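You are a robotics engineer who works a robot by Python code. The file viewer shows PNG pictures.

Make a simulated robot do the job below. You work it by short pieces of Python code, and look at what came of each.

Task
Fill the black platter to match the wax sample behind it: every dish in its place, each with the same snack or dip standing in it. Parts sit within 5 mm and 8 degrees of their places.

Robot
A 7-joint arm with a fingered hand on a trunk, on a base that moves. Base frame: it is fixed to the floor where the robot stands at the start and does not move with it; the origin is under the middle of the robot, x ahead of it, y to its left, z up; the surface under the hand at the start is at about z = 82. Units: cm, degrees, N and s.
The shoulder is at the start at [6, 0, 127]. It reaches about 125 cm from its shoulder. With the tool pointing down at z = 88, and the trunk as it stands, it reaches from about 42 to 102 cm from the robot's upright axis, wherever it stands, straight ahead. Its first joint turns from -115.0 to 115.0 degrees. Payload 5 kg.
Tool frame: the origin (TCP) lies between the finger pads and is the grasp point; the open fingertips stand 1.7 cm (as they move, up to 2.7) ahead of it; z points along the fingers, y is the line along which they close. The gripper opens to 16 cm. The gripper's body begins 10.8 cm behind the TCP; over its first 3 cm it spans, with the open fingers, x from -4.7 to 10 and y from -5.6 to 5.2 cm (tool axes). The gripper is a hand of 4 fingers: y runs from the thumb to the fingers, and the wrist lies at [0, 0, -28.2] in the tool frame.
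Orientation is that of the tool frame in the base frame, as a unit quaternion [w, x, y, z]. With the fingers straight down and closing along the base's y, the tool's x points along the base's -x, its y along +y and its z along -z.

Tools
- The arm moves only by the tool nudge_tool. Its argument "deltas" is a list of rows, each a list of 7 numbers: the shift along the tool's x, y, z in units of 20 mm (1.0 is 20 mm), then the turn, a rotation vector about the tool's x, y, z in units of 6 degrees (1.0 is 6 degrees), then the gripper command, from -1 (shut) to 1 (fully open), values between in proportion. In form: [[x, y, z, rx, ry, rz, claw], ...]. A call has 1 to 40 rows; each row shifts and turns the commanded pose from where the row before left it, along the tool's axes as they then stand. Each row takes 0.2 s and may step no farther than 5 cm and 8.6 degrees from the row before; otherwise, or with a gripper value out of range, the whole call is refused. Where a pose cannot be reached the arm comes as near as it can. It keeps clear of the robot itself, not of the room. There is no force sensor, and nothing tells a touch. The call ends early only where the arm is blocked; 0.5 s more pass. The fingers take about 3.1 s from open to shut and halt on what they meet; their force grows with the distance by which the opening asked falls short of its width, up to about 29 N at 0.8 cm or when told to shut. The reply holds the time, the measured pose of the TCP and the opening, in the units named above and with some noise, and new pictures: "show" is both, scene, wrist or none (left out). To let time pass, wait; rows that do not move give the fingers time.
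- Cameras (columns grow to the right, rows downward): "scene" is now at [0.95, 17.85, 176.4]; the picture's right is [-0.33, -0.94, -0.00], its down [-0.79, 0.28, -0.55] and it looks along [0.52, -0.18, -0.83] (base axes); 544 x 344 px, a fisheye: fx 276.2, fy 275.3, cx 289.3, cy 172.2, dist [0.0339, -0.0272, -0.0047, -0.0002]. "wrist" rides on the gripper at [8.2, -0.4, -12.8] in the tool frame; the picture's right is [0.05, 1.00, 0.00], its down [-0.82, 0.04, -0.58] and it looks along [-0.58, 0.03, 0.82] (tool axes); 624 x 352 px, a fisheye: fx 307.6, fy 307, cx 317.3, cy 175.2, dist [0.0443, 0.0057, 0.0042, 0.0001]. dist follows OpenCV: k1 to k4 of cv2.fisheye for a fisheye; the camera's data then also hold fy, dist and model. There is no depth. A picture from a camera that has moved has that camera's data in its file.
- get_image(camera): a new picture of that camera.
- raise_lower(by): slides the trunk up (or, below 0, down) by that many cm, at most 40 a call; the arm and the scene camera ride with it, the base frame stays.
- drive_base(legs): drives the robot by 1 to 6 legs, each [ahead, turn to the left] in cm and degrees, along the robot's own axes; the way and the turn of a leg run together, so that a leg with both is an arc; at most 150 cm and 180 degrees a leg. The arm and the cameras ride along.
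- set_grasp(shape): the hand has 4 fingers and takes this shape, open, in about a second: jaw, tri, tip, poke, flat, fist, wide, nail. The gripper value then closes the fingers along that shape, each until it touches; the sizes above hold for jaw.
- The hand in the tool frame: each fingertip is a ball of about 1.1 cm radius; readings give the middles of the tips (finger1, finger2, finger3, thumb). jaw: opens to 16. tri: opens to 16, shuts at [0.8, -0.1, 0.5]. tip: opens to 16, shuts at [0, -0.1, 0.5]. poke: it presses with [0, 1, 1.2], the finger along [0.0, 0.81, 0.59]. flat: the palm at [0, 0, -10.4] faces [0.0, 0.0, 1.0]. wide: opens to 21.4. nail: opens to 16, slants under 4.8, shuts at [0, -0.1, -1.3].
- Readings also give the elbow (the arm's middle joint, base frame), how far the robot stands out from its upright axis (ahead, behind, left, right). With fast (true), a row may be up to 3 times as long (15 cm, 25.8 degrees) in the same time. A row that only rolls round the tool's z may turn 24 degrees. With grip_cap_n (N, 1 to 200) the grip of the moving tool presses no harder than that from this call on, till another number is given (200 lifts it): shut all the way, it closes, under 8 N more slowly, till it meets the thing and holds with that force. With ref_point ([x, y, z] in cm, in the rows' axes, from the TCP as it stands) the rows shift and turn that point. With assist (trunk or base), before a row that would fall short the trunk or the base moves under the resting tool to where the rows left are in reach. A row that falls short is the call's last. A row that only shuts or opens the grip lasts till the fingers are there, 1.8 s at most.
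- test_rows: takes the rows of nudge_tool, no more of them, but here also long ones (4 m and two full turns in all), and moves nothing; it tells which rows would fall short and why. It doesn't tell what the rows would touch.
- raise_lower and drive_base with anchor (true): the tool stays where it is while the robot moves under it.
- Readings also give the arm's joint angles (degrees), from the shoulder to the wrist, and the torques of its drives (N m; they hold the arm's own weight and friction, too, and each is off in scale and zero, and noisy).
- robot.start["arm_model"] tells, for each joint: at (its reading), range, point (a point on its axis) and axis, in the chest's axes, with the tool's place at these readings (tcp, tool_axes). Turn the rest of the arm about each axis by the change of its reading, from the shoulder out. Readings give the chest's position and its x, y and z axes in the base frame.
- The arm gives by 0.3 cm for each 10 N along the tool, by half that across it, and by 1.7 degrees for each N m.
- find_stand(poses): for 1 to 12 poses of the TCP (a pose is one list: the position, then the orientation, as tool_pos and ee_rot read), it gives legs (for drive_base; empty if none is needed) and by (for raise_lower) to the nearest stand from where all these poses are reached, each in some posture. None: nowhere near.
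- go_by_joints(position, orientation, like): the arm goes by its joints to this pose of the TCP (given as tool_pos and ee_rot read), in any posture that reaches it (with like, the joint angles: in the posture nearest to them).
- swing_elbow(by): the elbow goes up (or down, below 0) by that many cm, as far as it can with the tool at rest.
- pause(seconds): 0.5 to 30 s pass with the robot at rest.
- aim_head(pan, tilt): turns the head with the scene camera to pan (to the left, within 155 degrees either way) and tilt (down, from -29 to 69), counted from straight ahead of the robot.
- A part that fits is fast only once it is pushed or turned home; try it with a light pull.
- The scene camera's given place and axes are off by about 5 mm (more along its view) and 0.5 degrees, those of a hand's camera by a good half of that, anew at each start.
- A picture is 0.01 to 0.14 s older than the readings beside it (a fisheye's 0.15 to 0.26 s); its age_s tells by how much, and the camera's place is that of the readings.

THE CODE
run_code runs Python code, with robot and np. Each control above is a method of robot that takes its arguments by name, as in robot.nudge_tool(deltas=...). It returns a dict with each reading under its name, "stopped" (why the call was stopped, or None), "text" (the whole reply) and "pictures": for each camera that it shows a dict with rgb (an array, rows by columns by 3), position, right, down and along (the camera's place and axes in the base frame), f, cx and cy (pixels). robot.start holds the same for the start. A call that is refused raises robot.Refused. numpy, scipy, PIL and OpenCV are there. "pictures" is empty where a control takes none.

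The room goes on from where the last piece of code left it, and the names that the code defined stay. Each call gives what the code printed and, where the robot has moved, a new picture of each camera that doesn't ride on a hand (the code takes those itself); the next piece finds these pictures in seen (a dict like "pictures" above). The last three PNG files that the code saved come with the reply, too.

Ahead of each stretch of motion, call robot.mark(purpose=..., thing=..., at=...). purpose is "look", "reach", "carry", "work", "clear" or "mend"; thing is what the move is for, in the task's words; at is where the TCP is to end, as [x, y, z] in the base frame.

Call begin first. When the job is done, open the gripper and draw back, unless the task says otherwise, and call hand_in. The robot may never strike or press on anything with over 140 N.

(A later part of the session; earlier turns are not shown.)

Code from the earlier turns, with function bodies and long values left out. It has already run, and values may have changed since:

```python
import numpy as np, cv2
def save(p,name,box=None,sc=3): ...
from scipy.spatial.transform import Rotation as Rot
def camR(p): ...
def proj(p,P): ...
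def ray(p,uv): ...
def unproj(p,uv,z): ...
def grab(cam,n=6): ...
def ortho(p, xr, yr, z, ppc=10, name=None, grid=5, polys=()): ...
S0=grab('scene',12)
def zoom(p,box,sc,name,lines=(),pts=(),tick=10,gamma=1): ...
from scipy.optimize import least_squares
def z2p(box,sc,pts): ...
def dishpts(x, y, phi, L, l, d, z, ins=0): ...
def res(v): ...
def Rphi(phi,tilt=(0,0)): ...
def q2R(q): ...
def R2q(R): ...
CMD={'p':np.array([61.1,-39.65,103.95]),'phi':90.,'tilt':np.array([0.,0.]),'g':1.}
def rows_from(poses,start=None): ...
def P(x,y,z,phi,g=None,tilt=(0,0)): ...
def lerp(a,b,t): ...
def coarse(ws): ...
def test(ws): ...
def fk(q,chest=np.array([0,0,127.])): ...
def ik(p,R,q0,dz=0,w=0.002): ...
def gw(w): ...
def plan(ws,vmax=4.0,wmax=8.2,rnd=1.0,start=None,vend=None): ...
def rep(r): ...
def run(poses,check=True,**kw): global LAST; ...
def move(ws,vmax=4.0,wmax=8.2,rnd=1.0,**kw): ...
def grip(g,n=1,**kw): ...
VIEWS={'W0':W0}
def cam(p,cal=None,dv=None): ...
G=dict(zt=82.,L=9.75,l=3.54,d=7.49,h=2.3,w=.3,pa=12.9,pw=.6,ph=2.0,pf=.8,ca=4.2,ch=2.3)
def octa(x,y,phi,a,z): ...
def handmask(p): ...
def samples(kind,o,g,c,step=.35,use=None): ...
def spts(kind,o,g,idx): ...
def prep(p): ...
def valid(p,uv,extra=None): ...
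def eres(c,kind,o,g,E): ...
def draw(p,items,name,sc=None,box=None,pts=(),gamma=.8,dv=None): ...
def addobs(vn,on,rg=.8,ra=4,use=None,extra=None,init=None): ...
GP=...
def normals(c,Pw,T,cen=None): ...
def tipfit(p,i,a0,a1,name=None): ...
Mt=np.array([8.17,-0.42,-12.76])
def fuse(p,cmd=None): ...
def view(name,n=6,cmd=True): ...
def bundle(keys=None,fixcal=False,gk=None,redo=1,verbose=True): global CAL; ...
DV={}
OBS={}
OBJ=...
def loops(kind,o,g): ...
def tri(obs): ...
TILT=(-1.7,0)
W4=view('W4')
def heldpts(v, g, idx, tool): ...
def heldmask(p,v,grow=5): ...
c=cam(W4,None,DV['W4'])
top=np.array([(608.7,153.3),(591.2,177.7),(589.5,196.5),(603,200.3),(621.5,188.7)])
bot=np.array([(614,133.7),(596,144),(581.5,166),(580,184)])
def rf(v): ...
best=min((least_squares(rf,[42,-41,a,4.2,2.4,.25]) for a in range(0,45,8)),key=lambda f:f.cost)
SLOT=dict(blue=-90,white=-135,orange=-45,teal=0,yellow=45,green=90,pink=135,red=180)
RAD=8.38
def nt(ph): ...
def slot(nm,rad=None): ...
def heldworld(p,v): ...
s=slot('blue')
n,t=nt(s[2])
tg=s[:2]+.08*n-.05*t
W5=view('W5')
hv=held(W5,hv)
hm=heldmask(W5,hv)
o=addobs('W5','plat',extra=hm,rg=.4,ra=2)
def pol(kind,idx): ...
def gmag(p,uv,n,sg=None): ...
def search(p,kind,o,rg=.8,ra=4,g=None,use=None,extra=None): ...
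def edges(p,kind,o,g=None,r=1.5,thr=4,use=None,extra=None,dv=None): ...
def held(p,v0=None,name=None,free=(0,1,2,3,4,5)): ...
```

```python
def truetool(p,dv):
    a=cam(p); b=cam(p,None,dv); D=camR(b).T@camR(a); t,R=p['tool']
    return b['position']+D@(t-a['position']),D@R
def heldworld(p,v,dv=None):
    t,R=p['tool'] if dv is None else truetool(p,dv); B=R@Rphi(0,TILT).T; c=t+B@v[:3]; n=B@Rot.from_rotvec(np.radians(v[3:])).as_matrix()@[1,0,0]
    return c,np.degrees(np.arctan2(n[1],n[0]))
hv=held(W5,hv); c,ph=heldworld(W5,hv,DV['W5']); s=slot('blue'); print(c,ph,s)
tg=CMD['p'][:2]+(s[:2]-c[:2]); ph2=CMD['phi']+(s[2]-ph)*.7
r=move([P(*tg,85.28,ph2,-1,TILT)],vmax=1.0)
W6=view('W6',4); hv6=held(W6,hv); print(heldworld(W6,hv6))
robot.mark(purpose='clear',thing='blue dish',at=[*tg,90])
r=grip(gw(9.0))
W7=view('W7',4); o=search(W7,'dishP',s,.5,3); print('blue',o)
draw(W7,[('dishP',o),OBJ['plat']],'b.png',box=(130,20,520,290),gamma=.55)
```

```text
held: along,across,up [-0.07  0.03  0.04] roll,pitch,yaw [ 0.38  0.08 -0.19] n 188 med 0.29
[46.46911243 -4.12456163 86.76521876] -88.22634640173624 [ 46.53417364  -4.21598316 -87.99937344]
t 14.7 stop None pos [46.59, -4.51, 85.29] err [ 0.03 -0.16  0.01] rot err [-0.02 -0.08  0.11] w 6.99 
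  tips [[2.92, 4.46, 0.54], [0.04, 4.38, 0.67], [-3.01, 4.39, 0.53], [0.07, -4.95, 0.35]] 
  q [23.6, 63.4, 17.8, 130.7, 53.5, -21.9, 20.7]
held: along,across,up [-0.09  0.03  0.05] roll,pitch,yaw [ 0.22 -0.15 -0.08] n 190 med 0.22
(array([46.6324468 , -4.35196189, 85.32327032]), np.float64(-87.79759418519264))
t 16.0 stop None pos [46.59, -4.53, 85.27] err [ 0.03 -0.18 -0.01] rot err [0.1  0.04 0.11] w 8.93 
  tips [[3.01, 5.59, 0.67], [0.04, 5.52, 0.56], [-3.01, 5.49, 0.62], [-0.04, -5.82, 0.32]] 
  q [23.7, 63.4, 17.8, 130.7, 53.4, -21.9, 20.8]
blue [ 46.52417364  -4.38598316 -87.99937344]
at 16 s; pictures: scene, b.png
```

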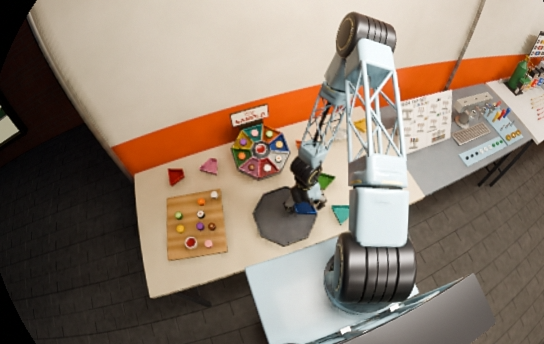

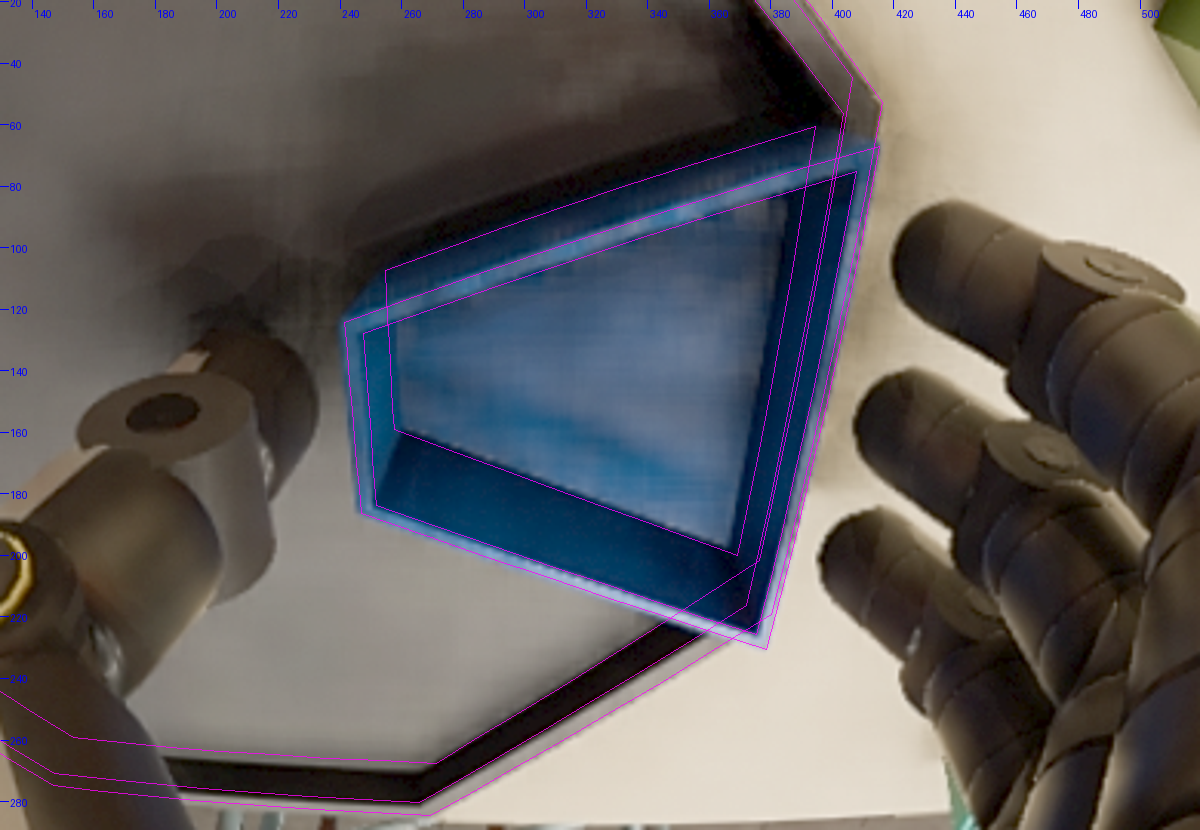

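```python
OBJ['blueP']=['dishP',o]; hm=heldmask(W7,hv6,6)
addobs('W7','blueP',rg=.3,ra=2); OBS['W7','plat']=edges(W7,'plat',OBJ['plat'][1],r=3,extra=hm); OBS['W7','plat'].update(use=None,extra=hm)
bundle(redo=2)
def polar(o):
    pl=OBJ['plat'][1]; return o[:2]-pl[:2]
def report(nm):
    o=OBJ[nm+'P'][1]; s=slot(nm); n,t=nt(s[2]); d=o[:2]-OBJ['plat'][1][:2]
    print(nm,'radius %.2f side %.2f turn %.1f'%(d@n,d@t,o[2]-s[2]))
report('blue')
GZ=84.52
def here(dz=0,g=None,z=None): 
    c=CMD['p']; return P(c[0],c[1],c[2]+dz if z is None else z,CMD['phi'],g,CMD['tilt'])
o=OBJ['green'][1]; n,t=nt(o[2]); gp=o[:2]+.08*n
robot.mark(purpose='reach',thing='green dish',at=[*gp,GZ])
r=move([here(z=90),P(*gp,90.5,o[2],gw(9.5),TILT),P(*gp,GZ,o[2],gw(9.5),TILT)],rnd=1.4)
p=view('g1',4); v=held(p,name='a.png')
```

```text
W7 blueP [ 46.52  -4.39 -88.  ] 162
CAL [-0.09  0.12  0.15 -0.3  -0.03  0.25] sd [0.08 0.09 0.1  0.04 0.04 0.06]
{'zt': (81.98, 0.1), 'L': (9.85, 0.03), 'l': (3.59, 0.02), 'd': (7.56, 0.02), 'h': (2.42, 0.06), 'w': (0.27, 0.01), 'pa': (12.71, 0.06), 'pw': (0.59, 0.01), 'ph': (1.83, 0.05), 'pf': (0.79, 0.04), 'ca': (4.3, 0.1), 'ch': (2.4, 0.15), 'tp': (0.26, 0.02), 'pt': (-0.02, 0.06), 'pi': (0.06, 0.03)}
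{'blue': [62.23, -47.81, 37.69], 'blueP': [46.66, -4.36, -88.06], 'green': [55.79, -17.43, -37.73], 'plat': [46.28, 4.13, 1.94], 'white': [79.34, -37.73, 71.88], 'yellow': [80.38, -51.6, 6.47]}
{'W0/blue': 0.21, 'W0/yellow': 0.43, 'W0/white': 0.32, 'W0/green': 0.24, 'W1/blue': 0.23, 'W2/blue': 0.29, 'W4/plat': 0.23, 'W0/plat': 0.1, 'W4/green': 0.37, 'W5/plat': 0.18, 'W5/green': 0.3, 'W7/blueP': 0.25, 'W7/plat': 0.22} tips [-1.5  0.5  0.5 -1.4  0.4  0.6  1.2  0.7  1.5 -1.8 -0.  -1.  -2.7  0. ]
blue radius 8.50 side 0.10 turn 0.0
t 18.7 stop None pos [55.75, -17.71, 84.55] err [-0.1  -0.23  0.03] rot err [-0.4   0.12 -0.07] w 9.32 
  tips [[2.95, 5.82, 0.58], [0.09, 5.78, 0.6], [-2.97, 5.86, 0.58], [-0.02, -6.07, 0.4]] 
  q [18.0, 62.2, -1.2, 115.9, 34.4, 0.3, -15.2]
held: along,across,up [-0.08  0.19  0.02] roll,pitch,yaw [ 1.08 -0.72  0.17] n 179 med 0.1
at 19 s; pictures: scene, a.png
```

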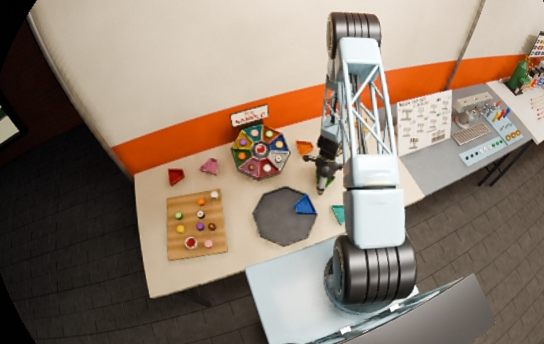

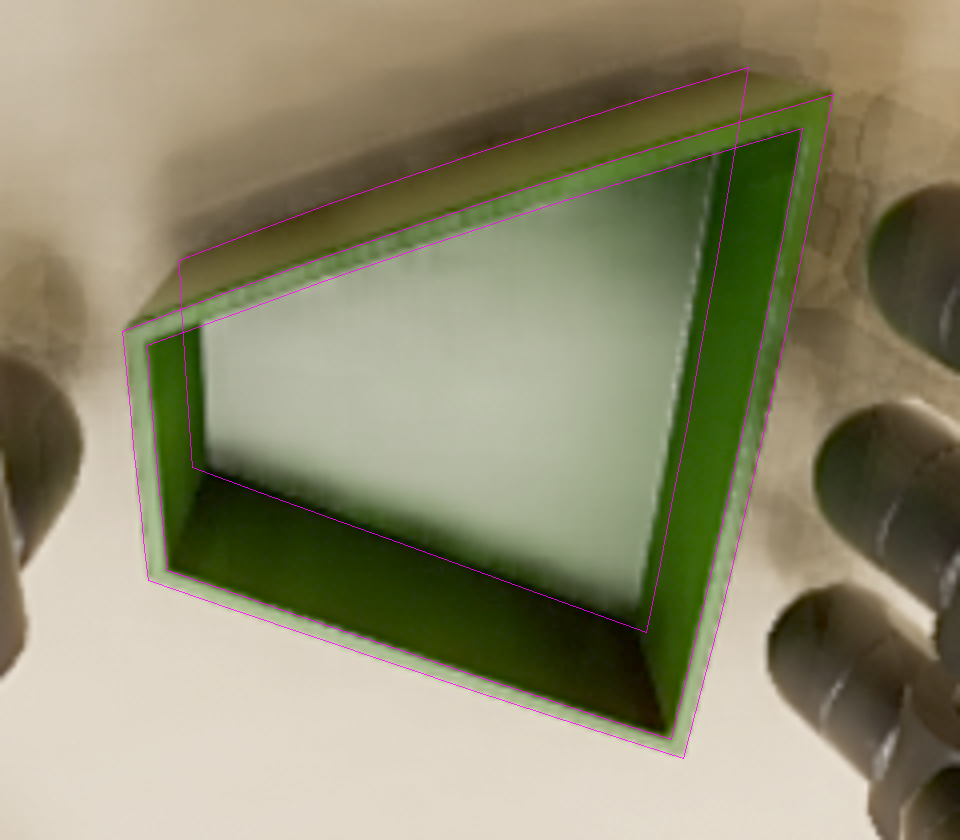

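```python
def relfit(p,objs,extra=None):
    dv=np.zeros(6)
    for r in(4,2,1.3):
        Es=[edges(p,OBJ[o][0],OBJ[o][1],r=r,extra=extra,dv=dv,thr=5,use=((0,) if r==4 and o=='plat' else (1,) if r==4 else None)) for o in objs]
        def rf(x):
            c=cam(p,None,x); q=np.concatenate([eres(c,OBJ[o][0],OBJ[o][1],G,E) for o,E in zip(objs,Es) if len(E['idx'])])/(.25*r); q=np.sign(q)*np.sqrt(2*np.log1p(q*q/2))*.4
            return np.r_[q,x/[.12,.12,.12,.08,.08,.08]]
        dv=least_squares(rf,dv).x
    c=cam(p,None,dv); print('dv',dv.round(2),{o:(len(E['idx']),round(float(np.median(abs(eres(c,OBJ[o][0],OBJ[o][1],G,E)))),2)) for o,E in zip(objs,Es) if len(E['idx'])})
    return dv,Es
RAD=8.33
def carry(nm,v,zc=90.5,via=()):
    s=slot(nm); n,t=nt(s[2]); tg=s[:2]-v[0]*n-v[1]*t; ph=s[2]-v[5]
    robot.mark(purpose='carry',thing=nm+' dish',at=[*tg,85.3])
    return move([here(z=zc-1)]+list(via)+[P(*tg,zc,ph,-1,TILT),P(*tg,HZ,ph,-1,TILT)],rnd=1.4)
def hovercheck(nm,v,vn):
    p=view(vn,4); v=held(p,v); hm=heldmask(p,v); dv,Es=relfit(p,['plat'],hm); DV[vn]=dv
    OBS[vn,'plat']=dict(Es[0],use=None,extra=hm)
    c,ph=heldworld(p,v,dv); s=slot(nm); n,t=nt(s[2]); d=c[:2]-s[:2]
    print('off: out %.2f side %.2f turn %.2f top z %.2f (cmd %.2f)'%(d@n,d@t,(ph-s[2]+180)%360-180,c[2],CMD['p'][2]))
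    draw(p,[OBJ['plat']]+[OBJ[k] for k in OBJ if k.endswith('P')],'b.png',box=(0,0,624,352),gamma=.6,dv=dv,sc=2)
    return v,c,ph
HZ=86.7
r=grip(-1,1,grip_cap_n=12); p=view('g2',3); v=held(p,v)
r=carry('green',v); v,c,ph=hovercheck('green',v,'g3')
```

```text
t 20.4 stop None pos [55.72, -17.7, 84.58] err [-0.13 -0.22  0.06] rot err [-0.45 -0.03 -0.17] w 6.99 
  tips [[2.99, 4.43, 0.62], [-0.04, 4.52, 0.6], [-2.97, 4.59, 0.65], [0.02, -4.8, 0.43]] 
  q [18.1, 62.2, -1.1, 116.0, 34.4, 0.2, -15.2]
held: along,across,up [-0.12  0.15  0.07] roll,pitch,yaw [0.87 0.01 0.19] n 168 med 0.14
t 24.8 stop None pos [46.09, 12.66, 86.69] err [-0.05  0.08 -0.01] rot err [ 0.13  0.21 -0.03] w 6.96 
  tips [[2.99, 4.43, 0.62], [-0.04, 4.52, 0.6], [-2.97, 4.59, 0.65], [0.02, -4.8, 0.43]] 
  q [-16.1, 58.9, 0.3, 130.3, -8.5, -9.5, -67.1]
held: along,across,up [-0.08  0.2   0.11] roll,pitch,yaw [ 0.35  0.4  -0.06] n 186 med 0.13
dv [-0.02 -0.05 -0.06 -0.04  0.13 -0.02] {'plat': (204, 0.21)}
off: out 0.03 side -0.01 turn -0.21 top z 86.86 (cmd 86.70)
at 25 s; pictures: scene, b.png
```

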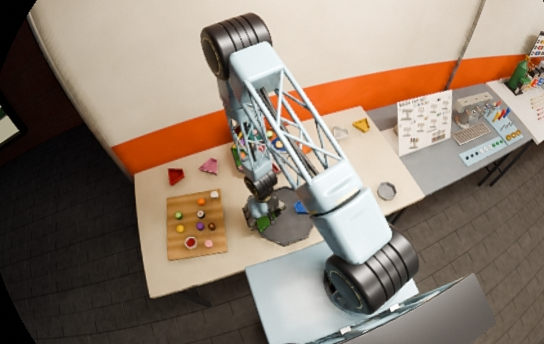

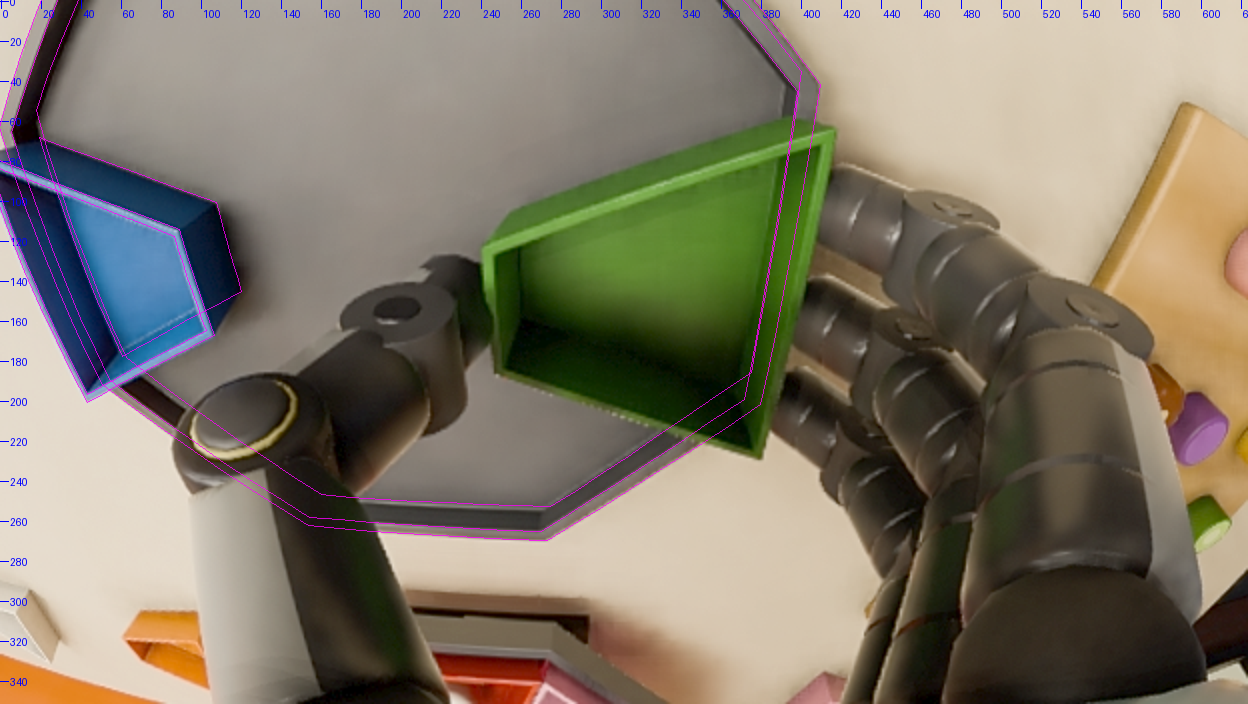

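```python
def setdown(nm,v,c,ph,vn,z=85.27):
    s=slot(nm); d=s[:2]-c[:2]; 
    tg=CMD['p'][:2]+d*.8; ph2=CMD['phi']+((s[2]-ph+180)%360-180)*.6
    move([P(*tg,z,ph2,-1,TILT)],vmax=1.0)
    robot.mark(purpose='clear',thing=nm+' dish',at=[*tg,90])
    grip(gw(9.0))
    p=view(vn,4); v2=held(p,v); hm=heldmask(p,v2,6); dv,Es=relfit(p,['plat'],hm); DV[vn]=dv; OBS[vn,'plat']=dict(Es[0],use=None,extra=hm)
    c2,ph2=heldworld(p,v2,dv); OBJ[nm+'P']=['dishP',np.r_[c2[:2],s[2]+(ph2-s[2]+180)%360-180]]
    OBS[vn,nm+'P']=dict(edges(p,'dishP',OBJ[nm+'P'][1],r=2,dv=dv),use=None,extra=None); print('top z',c2[2].round(2)); report(nm)
    draw(p,[OBJ['plat']]+[OBJ[k] for k in OBJ if k.endswith('P')],'b.png',box=(0,0,624,352),gamma=.6,dv=dv,sc=2)
setdown('green',v,c,ph,'g4')
# scene calibration on the first picture
def rawcam(p,x):
    R=camR(p); q={k:p[k] for k in('f','fy','cx','cy','dist','rgb')}; R2=Rot.from_rotvec(np.radians(x[:3])).as_matrix().T@R
    q['position']=p['position']+R.T@x[3:]; q['right'],q['down'],q['along']=R2; return q
def s2p(x,y): return (130+x/5-.5,70+y/5-.5)
cor=[(OBJ['blue'],[(1200,366),(1237,286),(1293,340),(1277,374)]),(OBJ['green'],[(938,426),(1047,458),(988,529),(955,518)]),
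     (OBJ['plat'],[(781,506),(897,547),(951,655),(598,657),(657,548)])]
def rf(x):
    c=rawcam(S0,x); r=[]
    for (kind,o),pts in cor:
        T=proj(c,loops(kind,o,G)[0])
        for q in pts: q=np.array(s2p(*q)); r+=list(T[np.linalg.norm(T-q,axis=1).argmin()]-q)
    r+=list(proj(c,[96.3,-59.2,82])-np.array(s2p(1192,98)))*0
    return np.r_[np.array(r)/.7,x/[.5,.5,.5,.5,.5,.8]]
f=least_squares(rf,np.zeros(6),loss='soft_l1'); SC=f.x; print(SC.round(2),(f.fun*.7).round(1))
Sc=rawcam(S0,SC)
def fitcorners(c,pts,o0):
    pts=np.array(pts)
    def rf(o):
        T=proj(c,loops('dish',o,G)[0]); return np.concatenate([T[np.linalg.norm(T-q,axis=1).argmin()]-q for q in pts])
    return least_squares(rf,o0).x
for nm,pts,o0 in(('teal',[(1027,606),(1130,608),(1146,646),(1081,714)],[39,-19,90]),('orange',[(832,267),(917,276),(930,309),(861,355)],[77,-16,82]),('pink',[(310,422),(372,362),(406,366),(406,452)],[81,30,139]),('red',[(144,419),(224,419),(232,457),(153,514)],[81,46,91])):
    OBJ[nm]=['dish',fitcorners(Sc,[s2p(*q) for q in pts],o0)]; print(nm,OBJ[nm][1].round(2))
draw(Sc,[OBJ[k] for k in('blue','green','plat','white','yellow','teal','orange','pink','red')],'a.png',sc=5.5)
```

```text
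t 26.0 stop None pos [46.17, 12.41, 85.51] err [ 0.04 -0.14  0.24] rot err [ 0.24  0.21 -0.15] w 6.96 
  tips [[2.99, 4.43, 0.62], [-0.04, 4.52, 0.6], [-2.97, 4.59, 0.65], [0.02, -4.8, 0.43]] 
  q [-15.8, 60.5, 0.3, 129.5, -8.8, -10.4, -67.1]
t 27.3 stop None pos [46.04, 12.59, 85.42] err [-0.09  0.04  0.15] rot err [ 0.02  0.2  -0.15] w 8.97 
  tips [[3.03, 5.57, 0.57], [0.01, 5.62, 0.57], [-3.01, 5.6, 0.56], [-0.05, -5.86, 0.43]] 
  q [-16.0, 60.6, 0.2, 129.4, -8.7, -10.3, -67.1]
held: along,across,up [-0.12  0.18 -0.02] roll,pitch,yaw [-0.17 -0.74 -0.11] n 193 med 0.2
dv [-0.04 -0.02  0.01 -0.08 -0.05  0.06] {'plat': (190, 0.25)}
top z 85.26
green radius 8.26 side 0.09 turn -0.3
[-0.26 -0.04  0.   -0.05  0.08 -2.04] [-0.9 -2.5 -0.6  0.4  0.3  0.6  1.  -1.2 -0.1  0.9  0.6  0.5  1.  -1.4
 -0.9 -1.5 -0.5  0.4  0.3  0.9  0.3  1.  -0.5 -0.8 -0.1 -0.1 -0.4 -0.1
  0.  -0.1  0.1 -1.8]
teal [ 38.72 -19.73  90.9 ]
orange [ 76.98 -17.03  85.72]
pink [ 81.62  29.63 145.93]
red [82.01 47.24 91.44]
at 27 s; pictures: scene, b.png, a.png
```

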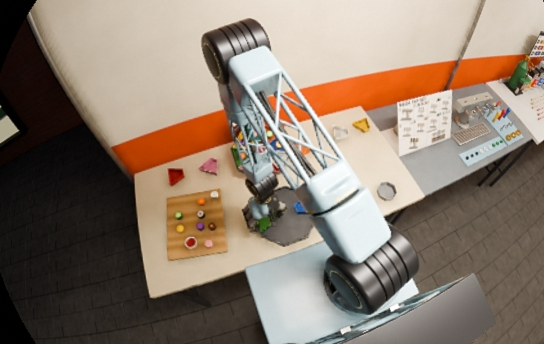

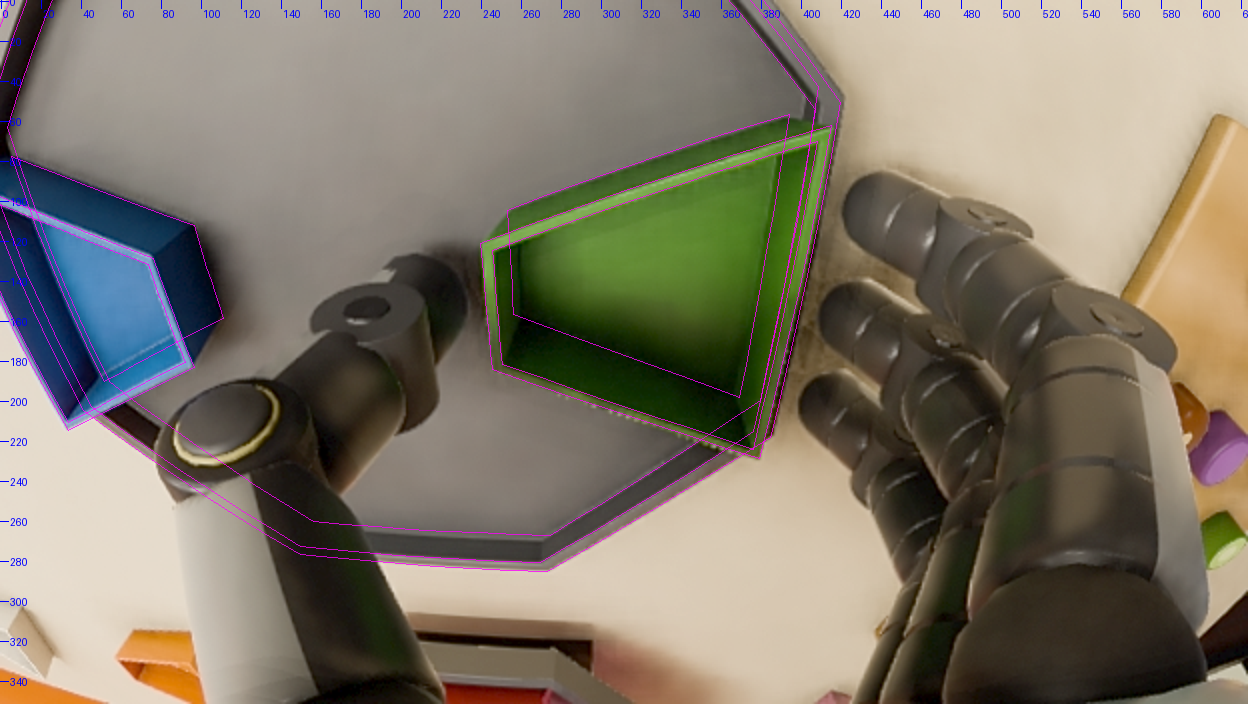

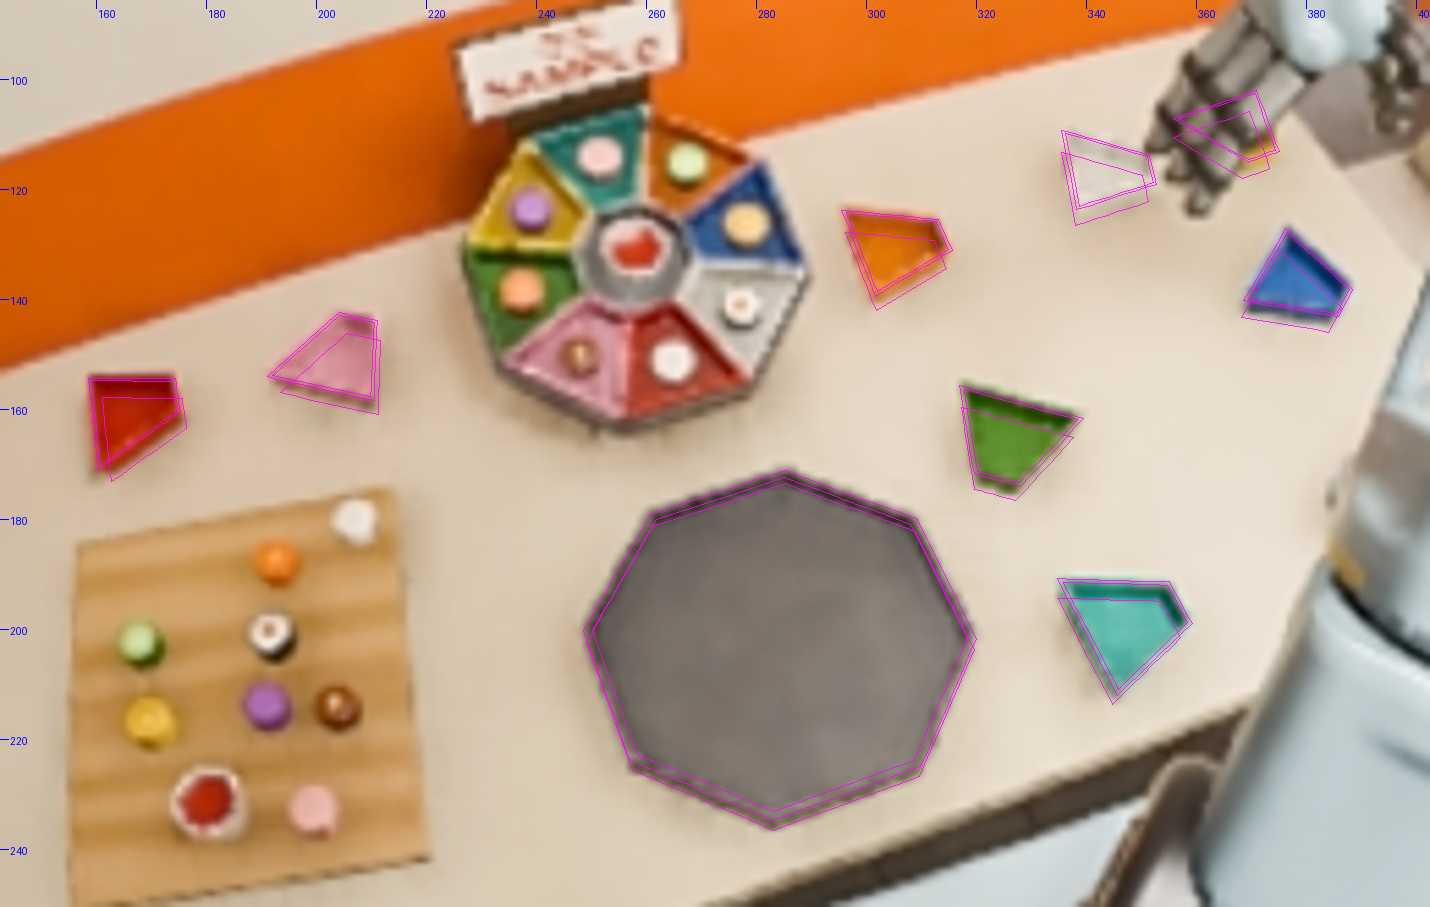

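```python
def approach(nm,zc=90.5,zh=88.5,via=(),w=9.5,zl=None):
    o=OBJ[nm][1]; n,t=nt(o[2]); gp=o[:2]+.08*n
    robot.mark(purpose='reach',thing=nm+' dish',at=[*gp,GZ])
    move([here(z=zl or zc-.5)]+list(via)+[P(*gp,zc,o[2],gw(w),TILT),P(*gp,zh,o[2],gw(w),TILT)],rnd=1.4)
    p=view(nm+'0',4); o=addobs(nm+'0',nm,rg=1.,ra=6); OBJ[nm][1]=o
    E=OBS[nm+'0',nm]; f=least_squares(lambda x:eres(cam(p),'dish',x,G,E),o,loss='cauchy',f_scale=.4); OBJ[nm][1]=f.x; print(f.x.round(2))
    draw(p,[OBJ[nm]],'a.png',box=(0,0,624,352),sc=2)
approach('teal')
```

```text
t 30.2 stop None pos [38.75, -19.69, 88.74] err [ 0.04 -0.04  0.24] rot err [ 0.02  0.22 -0.1 ] w 9.31 
  tips [[3.03, 5.73, 0.64], [0.01, 5.76, 0.57], [-2.96, 5.65, 0.62], [-0.02, -6.05, 0.42]] 
  q [23.2, 57.3, -8.4, 135.2, -37.2, -14.0, -82.3]
teal0 teal [ 38.61 -19.68  91.3 ] 181
[ 38.6  -19.67  91.37]
at 30 s; pictures: scene, a.png
```

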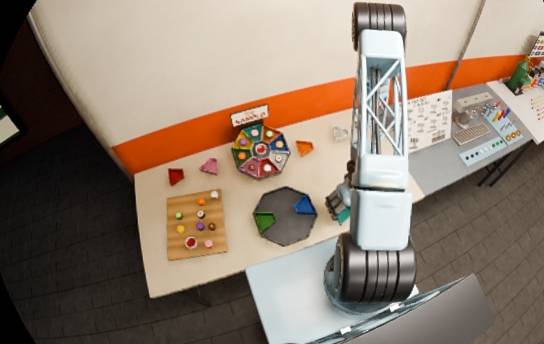

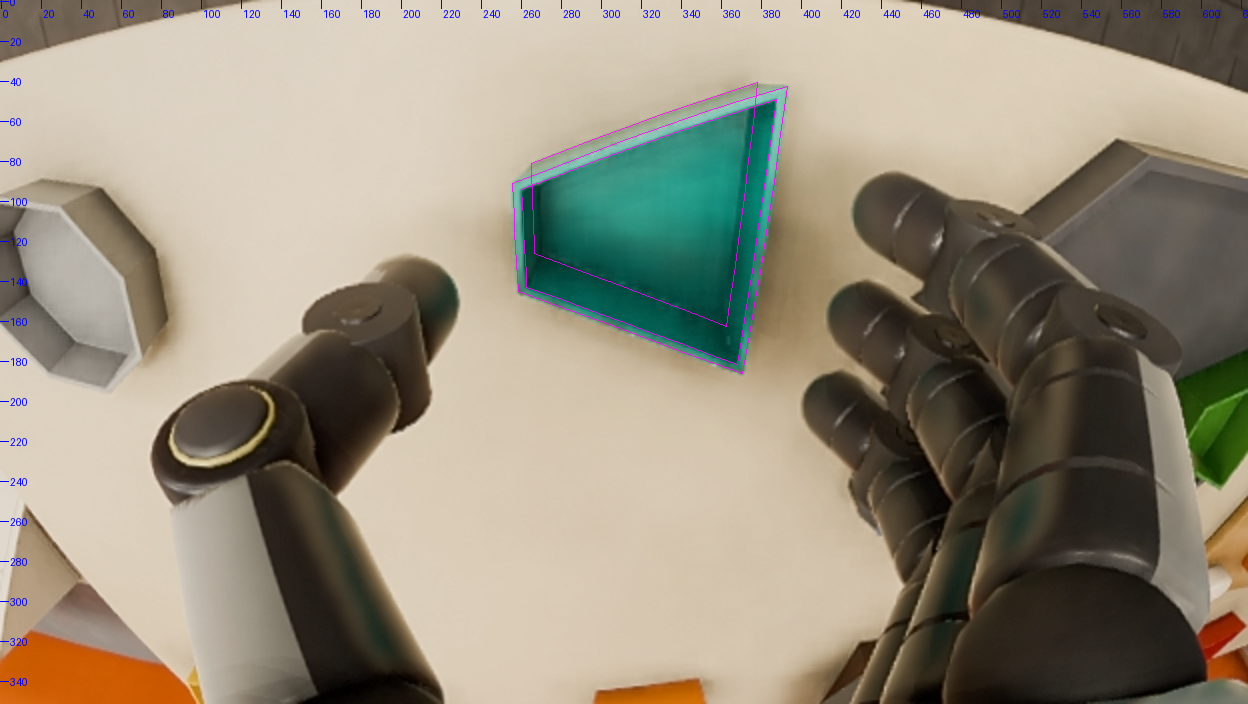

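```python
def pick(nm,dz=0):
    o=OBJ[nm][1]; n,t=nt(o[2]); gp=o[:2]+.08*n
    move([P(*gp,GZ+dz,o[2],None,TILT)],vmax=2.2)
    p=view(nm+'1',3); v=held(p)
    assert abs(v[0])<.6 and abs(v[1])<.6 and -.25<v[2]<.45 and abs(v[5])<4, v
    r=grip(-1,1,grip_cap_n=12); assert 6.6<r['gripper_width']<7.5
    p=view(nm+'2',3); return held(p,v)
v=pick('teal',-.1)
r=carry('teal',v); v,c,ph=hovercheck('teal',v,'teal3')
```

```text
t 31.3 stop None pos [38.79, -19.63, 84.43] err [ 0.2  -0.04  0.01] rot err [-0.1   0.32 -0.11] w 9.31 
  tips [[3.03, 5.73, 0.64], [0.01, 5.76, 0.57], [-2.96, 5.65, 0.62], [-0.02, -6.05, 0.42]] 
  q [21.4, 63.2, -9.8, 132.3, -36.0, -17.3, -82.6]
held: along,across,up [-0.   -0.2  -0.33] roll,pitch,yaw [ 0.11 -0.18  0.25] n 155 med 0.11
Traceback (most recent call last):
  File "code25", line 9, in <module>
    v=pick('teal',-.1)
  File "code25", line 6, in pick
    assert abs(v[0])<.6 and abs(v[1])<.6 and -.25<v[2]<.45 and abs(v[5])<4, v
           ^^^^^^^^^^^^^^^^^^^^^^^^^^^^^^^^^^^^^^^^^^^^^^^^^^^^^^^^^^^^^^^
AssertionError: [-1.95074289e-04 -1.99235265e-01 -3.33373118e-01  1.08350715e-01
 -1.75124123e-01  2.46342507e-01]
at 31 s; pictures: scene
```

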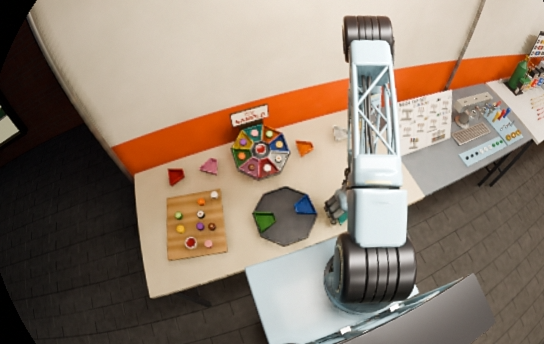

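```python
p=VIEWS['teal1']; v=held(p,name='a.png')
o=search(p,'dish',OBJ['teal'][1],.5,3); t,R=p['tool']; B=R@Rphi(0,TILT).T; v0=np.r_[B.T@(np.r_[o[:2],G['zt']+G['h']]-t),0,0,0]; print(v0); v=held(p,v0,name='b.png')
```

```text
held: along,across,up [-0.   -0.2  -0.33] roll,pitch,yaw [ 0.11 -0.18  0.25] n 155 med 0.11
[-0.11353653  0.1567857  -0.04692163  0.          0.          0.        ]
held: along,across,up [-0.    0.09 -0.33] roll,pitch,yaw [-0.07 -0.25  0.21] n 200 med 0.1
at 31 s; pictures: a.png, b.png
```

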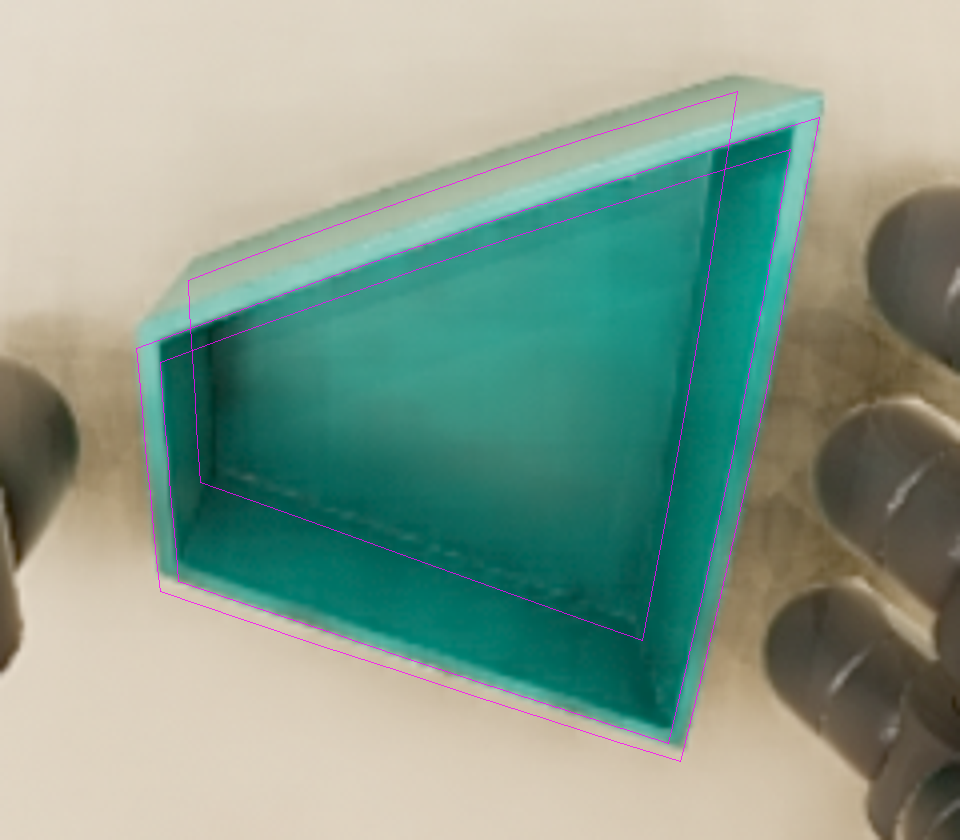

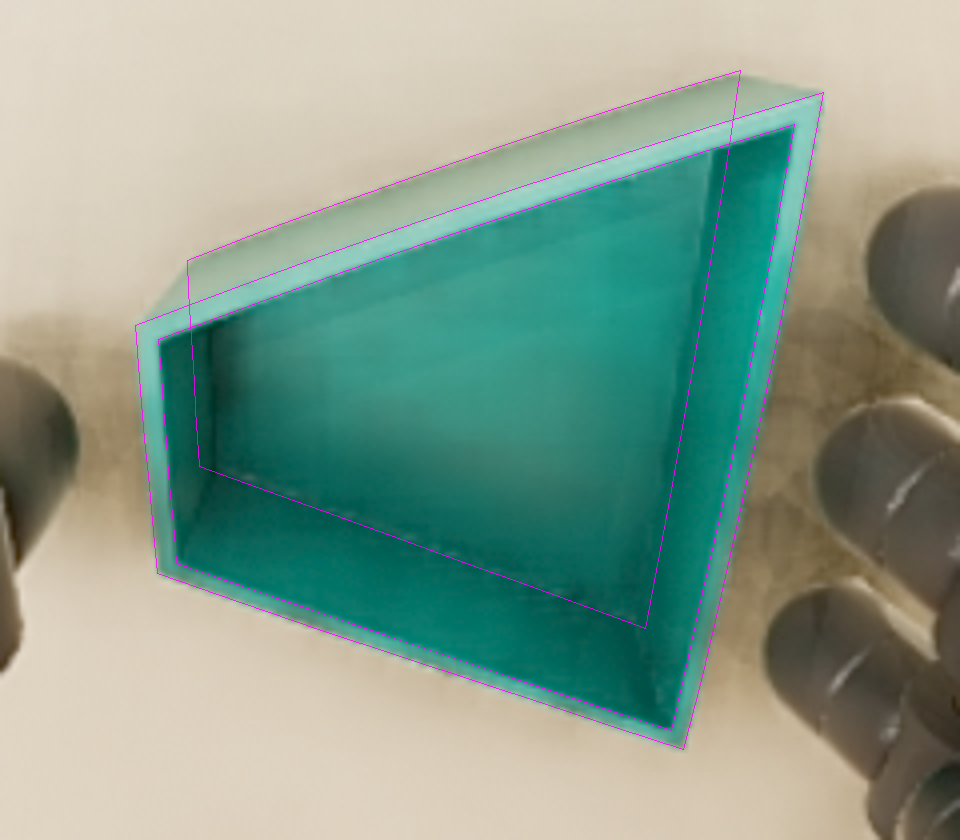

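```python
w=robot.get_image(camera='wrist'); print(w['text'], w['pictures']['wrist']['age_s'],w['pictures']['wrist']['position'],p['raw']['position'],p['raw']['tool'][0],p['tool'][0])
p2=view('teal1b',4); v=held(p2,v0); print(np.abs(p2['rgb'].astype(int)-p['rgb']).mean())
print(robot.test_rows(deltas=[[0,0,0,0,0,0,CMD['g']]])['text'])
for vn in ('teal0','teal1b'):
    q=VIEWS[vn]; prep(q); o=search(q,'dish',OBJ['teal'][1],.5,3); E=edges(q,'dish',o,r=2.5,use=(0,1))
    f=least_squares(lambda x:eres(cam(q),'dish',x,G,E),np.r_[o,82],loss='cauchy',f_scale=.4); print(vn,f.x.round(2),q['tool'][0],q['raw']['position']-q['tool'][1]@Mt)
```

```text
taken 0.229 [ 30.7  -20.64  97.28] [ 30.7  -20.64  97.28] [ 38.79 -19.63  84.43] [ 38.71982598 -19.62862176  84.44670709]
held: along,across,up [-0.    0.09 -0.33] roll,pitch,yaw [-0.09 -0.23  0.2 ] n 200 med 0.11
4.361473812645688
every row is in reach
fingertips at the last pose, as now bent (base frame): [[35.5, -13.9, 84.1], [38.5, -13.8, 84.1], [41.5, -13.8, 84.1], [38.8, -25.6, 83.9]]
teal0 [ 38.55 -19.68  91.39  82.1 ] [ 38.76773818 -19.69183076  88.63333881] [ 38.83930824 -19.7366032   88.66001642]
teal1b [ 38.54 -19.76  91.43  82.05] [ 38.71982598 -19.62862176  84.44670709] [ 38.77595555 -19.67002889  84.49012127]
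at 31 s; pictures: scene
```

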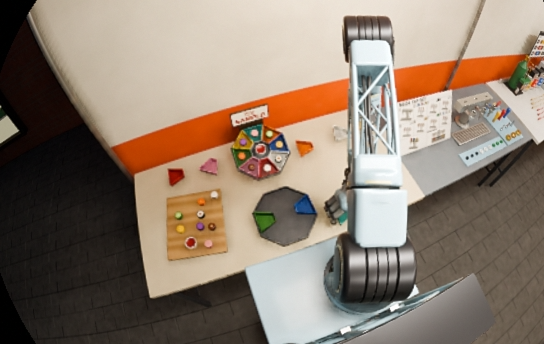

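```python
def fitfree(q,kind,o,z0=None,use=(0,1),extra=None,n=4):
    x=np.r_[o[:3],z0 if z0 else G['zt']]; 
    for r in (3,2.5,1.5,1.2)[:n]:
        E=edges(q,kind,x,r=r,use=use,extra=extra,thr=2.5); f=least_squares(lambda x:eres(cam(q),kind,x,G,E),x,loss='cauchy',f_scale=.4); x=f.x
    return x,len(f.fun),np.median(abs(f.fun)).round(2)
for vn,nm in (('teal0','teal'),('teal1b','teal'),('g1','green'),('W1','blue'),('W2','blue'),('W3','blue')):
    q=VIEWS[vn]
    for z0 in(81.7,82.1): 
        o=search(q,'dish',np.r_[OBJ[nm][1],z0],.5,3); print(vn,z0,*fitfree(q,'dish',o,z0))
```

```text
teal0 81.7 [ 38.74756247 -19.83069551  91.45075714  81.68091762] 137 0.11
teal0 82.1 [ 38.55112426 -19.67694112  91.39223099  82.09129917] 160 0.1
teal1b 81.7 [ 38.63090636 -19.62623373  91.45506296  81.68044107] 160 0.11
teal1b 82.1 [ 38.54323309 -19.76374029  91.44208232  82.0535376 ] 127 0.11
g1 81.7 [ 55.77413258 -17.80803266 -37.94706909  81.73939727] 133 0.11
g1 82.1 [ 55.87678042 -17.43022747 -37.7721305   82.11084778] 142 0.2
W1 81.7 [ 62.26187668 -47.75333951  37.72562755  81.96139154] 160 0.12
W1 82.1 [ 62.26167643 -47.75333595  37.72257736  81.96184741] 160 0.12
W2 81.7 [ 62.15581157 -48.0623259   37.60869903  81.69051314] 123 0.12
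W2 82.1 [ 62.17457204 -47.80193046  37.63503924  82.00289487] 155 0.21
W3 81.7 [ 62.25668868 -48.11979252  37.75294961  81.72062543] 93 0.13
W3 82.1 [ 62.26909184 -47.86911918  37.74184865  82.0157274 ] 94 0.18
at 31 s; pictures: none, as the robot has not moved
```

```python
def move(ws,vmax=4.0,wmax=8.2,rnd=1.0,hold=1,**kw):
    ps=plan(ws,vmax,wmax,rnd); return run(ps+[ps[-1]]*hold,**kw)
def held1(p,v0,rs=(3,2,1.5,1.2)):
    c=cam(p); v=np.array(v0,float)
    idx=np.array([(li,e,s) for li in(0,1) for e in range(4) for s in np.linspace(.1,.9,25)])
    for r in rs:
        Pw,T=heldpts(v,G,idx,p['tool']); uv,n=normals(c,Pw,T,Pw.mean(0))
        s=np.arange(-r,r+.01,.1); m=gmag(p,uv[None]+s[:,None,None]*n[None],n,pol('dish',idx)); j=m.argmax(0); ok=(j>0)&(j<len(s)-1)&(m.max(0)>2.)
        e=uv+s[j][:,None]*n
        f=least_squares(lambda w:np.r_[((proj(c,heldpts(w,G,idx,p['tool'])[0])-e)*n).sum(1)[ok],w[3:5]*.3],v,loss='cauchy',f_scale=.5,max_nfev=12); v=f.x
    return v,int((abs(f.fun)<.7).sum()),np.median(abs(f.fun))
def held(p,v0=None,name=None):
    prep(p); v0=np.array([-.08,0.05,0,0,0,0.] if v0 is None else v0,float)
    res=[held1(p,v0+[a,b,c,0,0,0]) for a,b,c in((0,0,0),(.2,0,0),(-.2,0,0),(0,.25,0),(0,-.25,0),(0,.15,-.25),(0,-.15,.25))]
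    v,k,med=max(res,key=lambda r:r[1])
    print('held: along,across,up',v[:3].round(2),'roll,pitch,yaw',v[3:].round(2),'n',k,'med',med.round(2))
    if name: zoom(p,(210,40,450,250),4,name,[proj(cam(p),heldpts(v,G,np.array([(li,e,s) for s in np.linspace(0,1,8)]),p['tool'])[0]) for li in(0,1,2) for e in range(4)],gamma=.6,tick=0)
    return v
r=grip(-1,1,grip_cap_n=12); p=view('teal2',3); v=held(p,None,'a.png')
assert 6.6<r['gripper_width']<7.5 and v[2]>-.2
r=carry('teal',v); v,c,ph=hovercheck('teal',v,'teal3')
```

```text
t 33.1 stop None pos [38.8, -19.64, 84.45] err [ 0.21 -0.05  0.03] rot err [-0.21  0.21 -0.11] w 7.01 
  tips [[3.02, 4.51, 0.64], [-0.1, 4.52, 0.55], [-3.08, 4.51, 0.65], [0.0, -4.78, 0.41]] 
  q [21.4, 63.2, -9.8, 132.3, -35.9, -17.4, -82.6]
held: along,across,up [-0.08  0.19  0.06] roll,pitch,yaw [ 0.13 -0.37 -0.49] n 189 med 0.1
t 36.9 stop None pos [54.86, 4.13, 87.01] err [ 0.18 -0.09  0.31] rot err [-0.21  0.24  0.33] w 7.0 
  tips [[3.02, 4.51, 0.64], [-0.1, 4.52, 0.55], [-3.11, 4.34, 0.58], [0.0, -4.78, 0.41]] 
  q [-3.8, 58.7, 1.1, 122.5, 23.7, -2.9, -22.0]
held: along,across,up [-0.11  0.16  0.1 ] roll,pitch,yaw [ 0.09 -0.05 -0.53] n 174 med 0.16
dv [-0.09 -0.13 -0.12 -0.09  0.12 -0.06] {'plat': (156, 0.15)}
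off: out -0.04 side -0.19 turn 0.30 top z 87.10 (cmd 86.70)
at 37 s; pictures: scene, a.png, b.png
```

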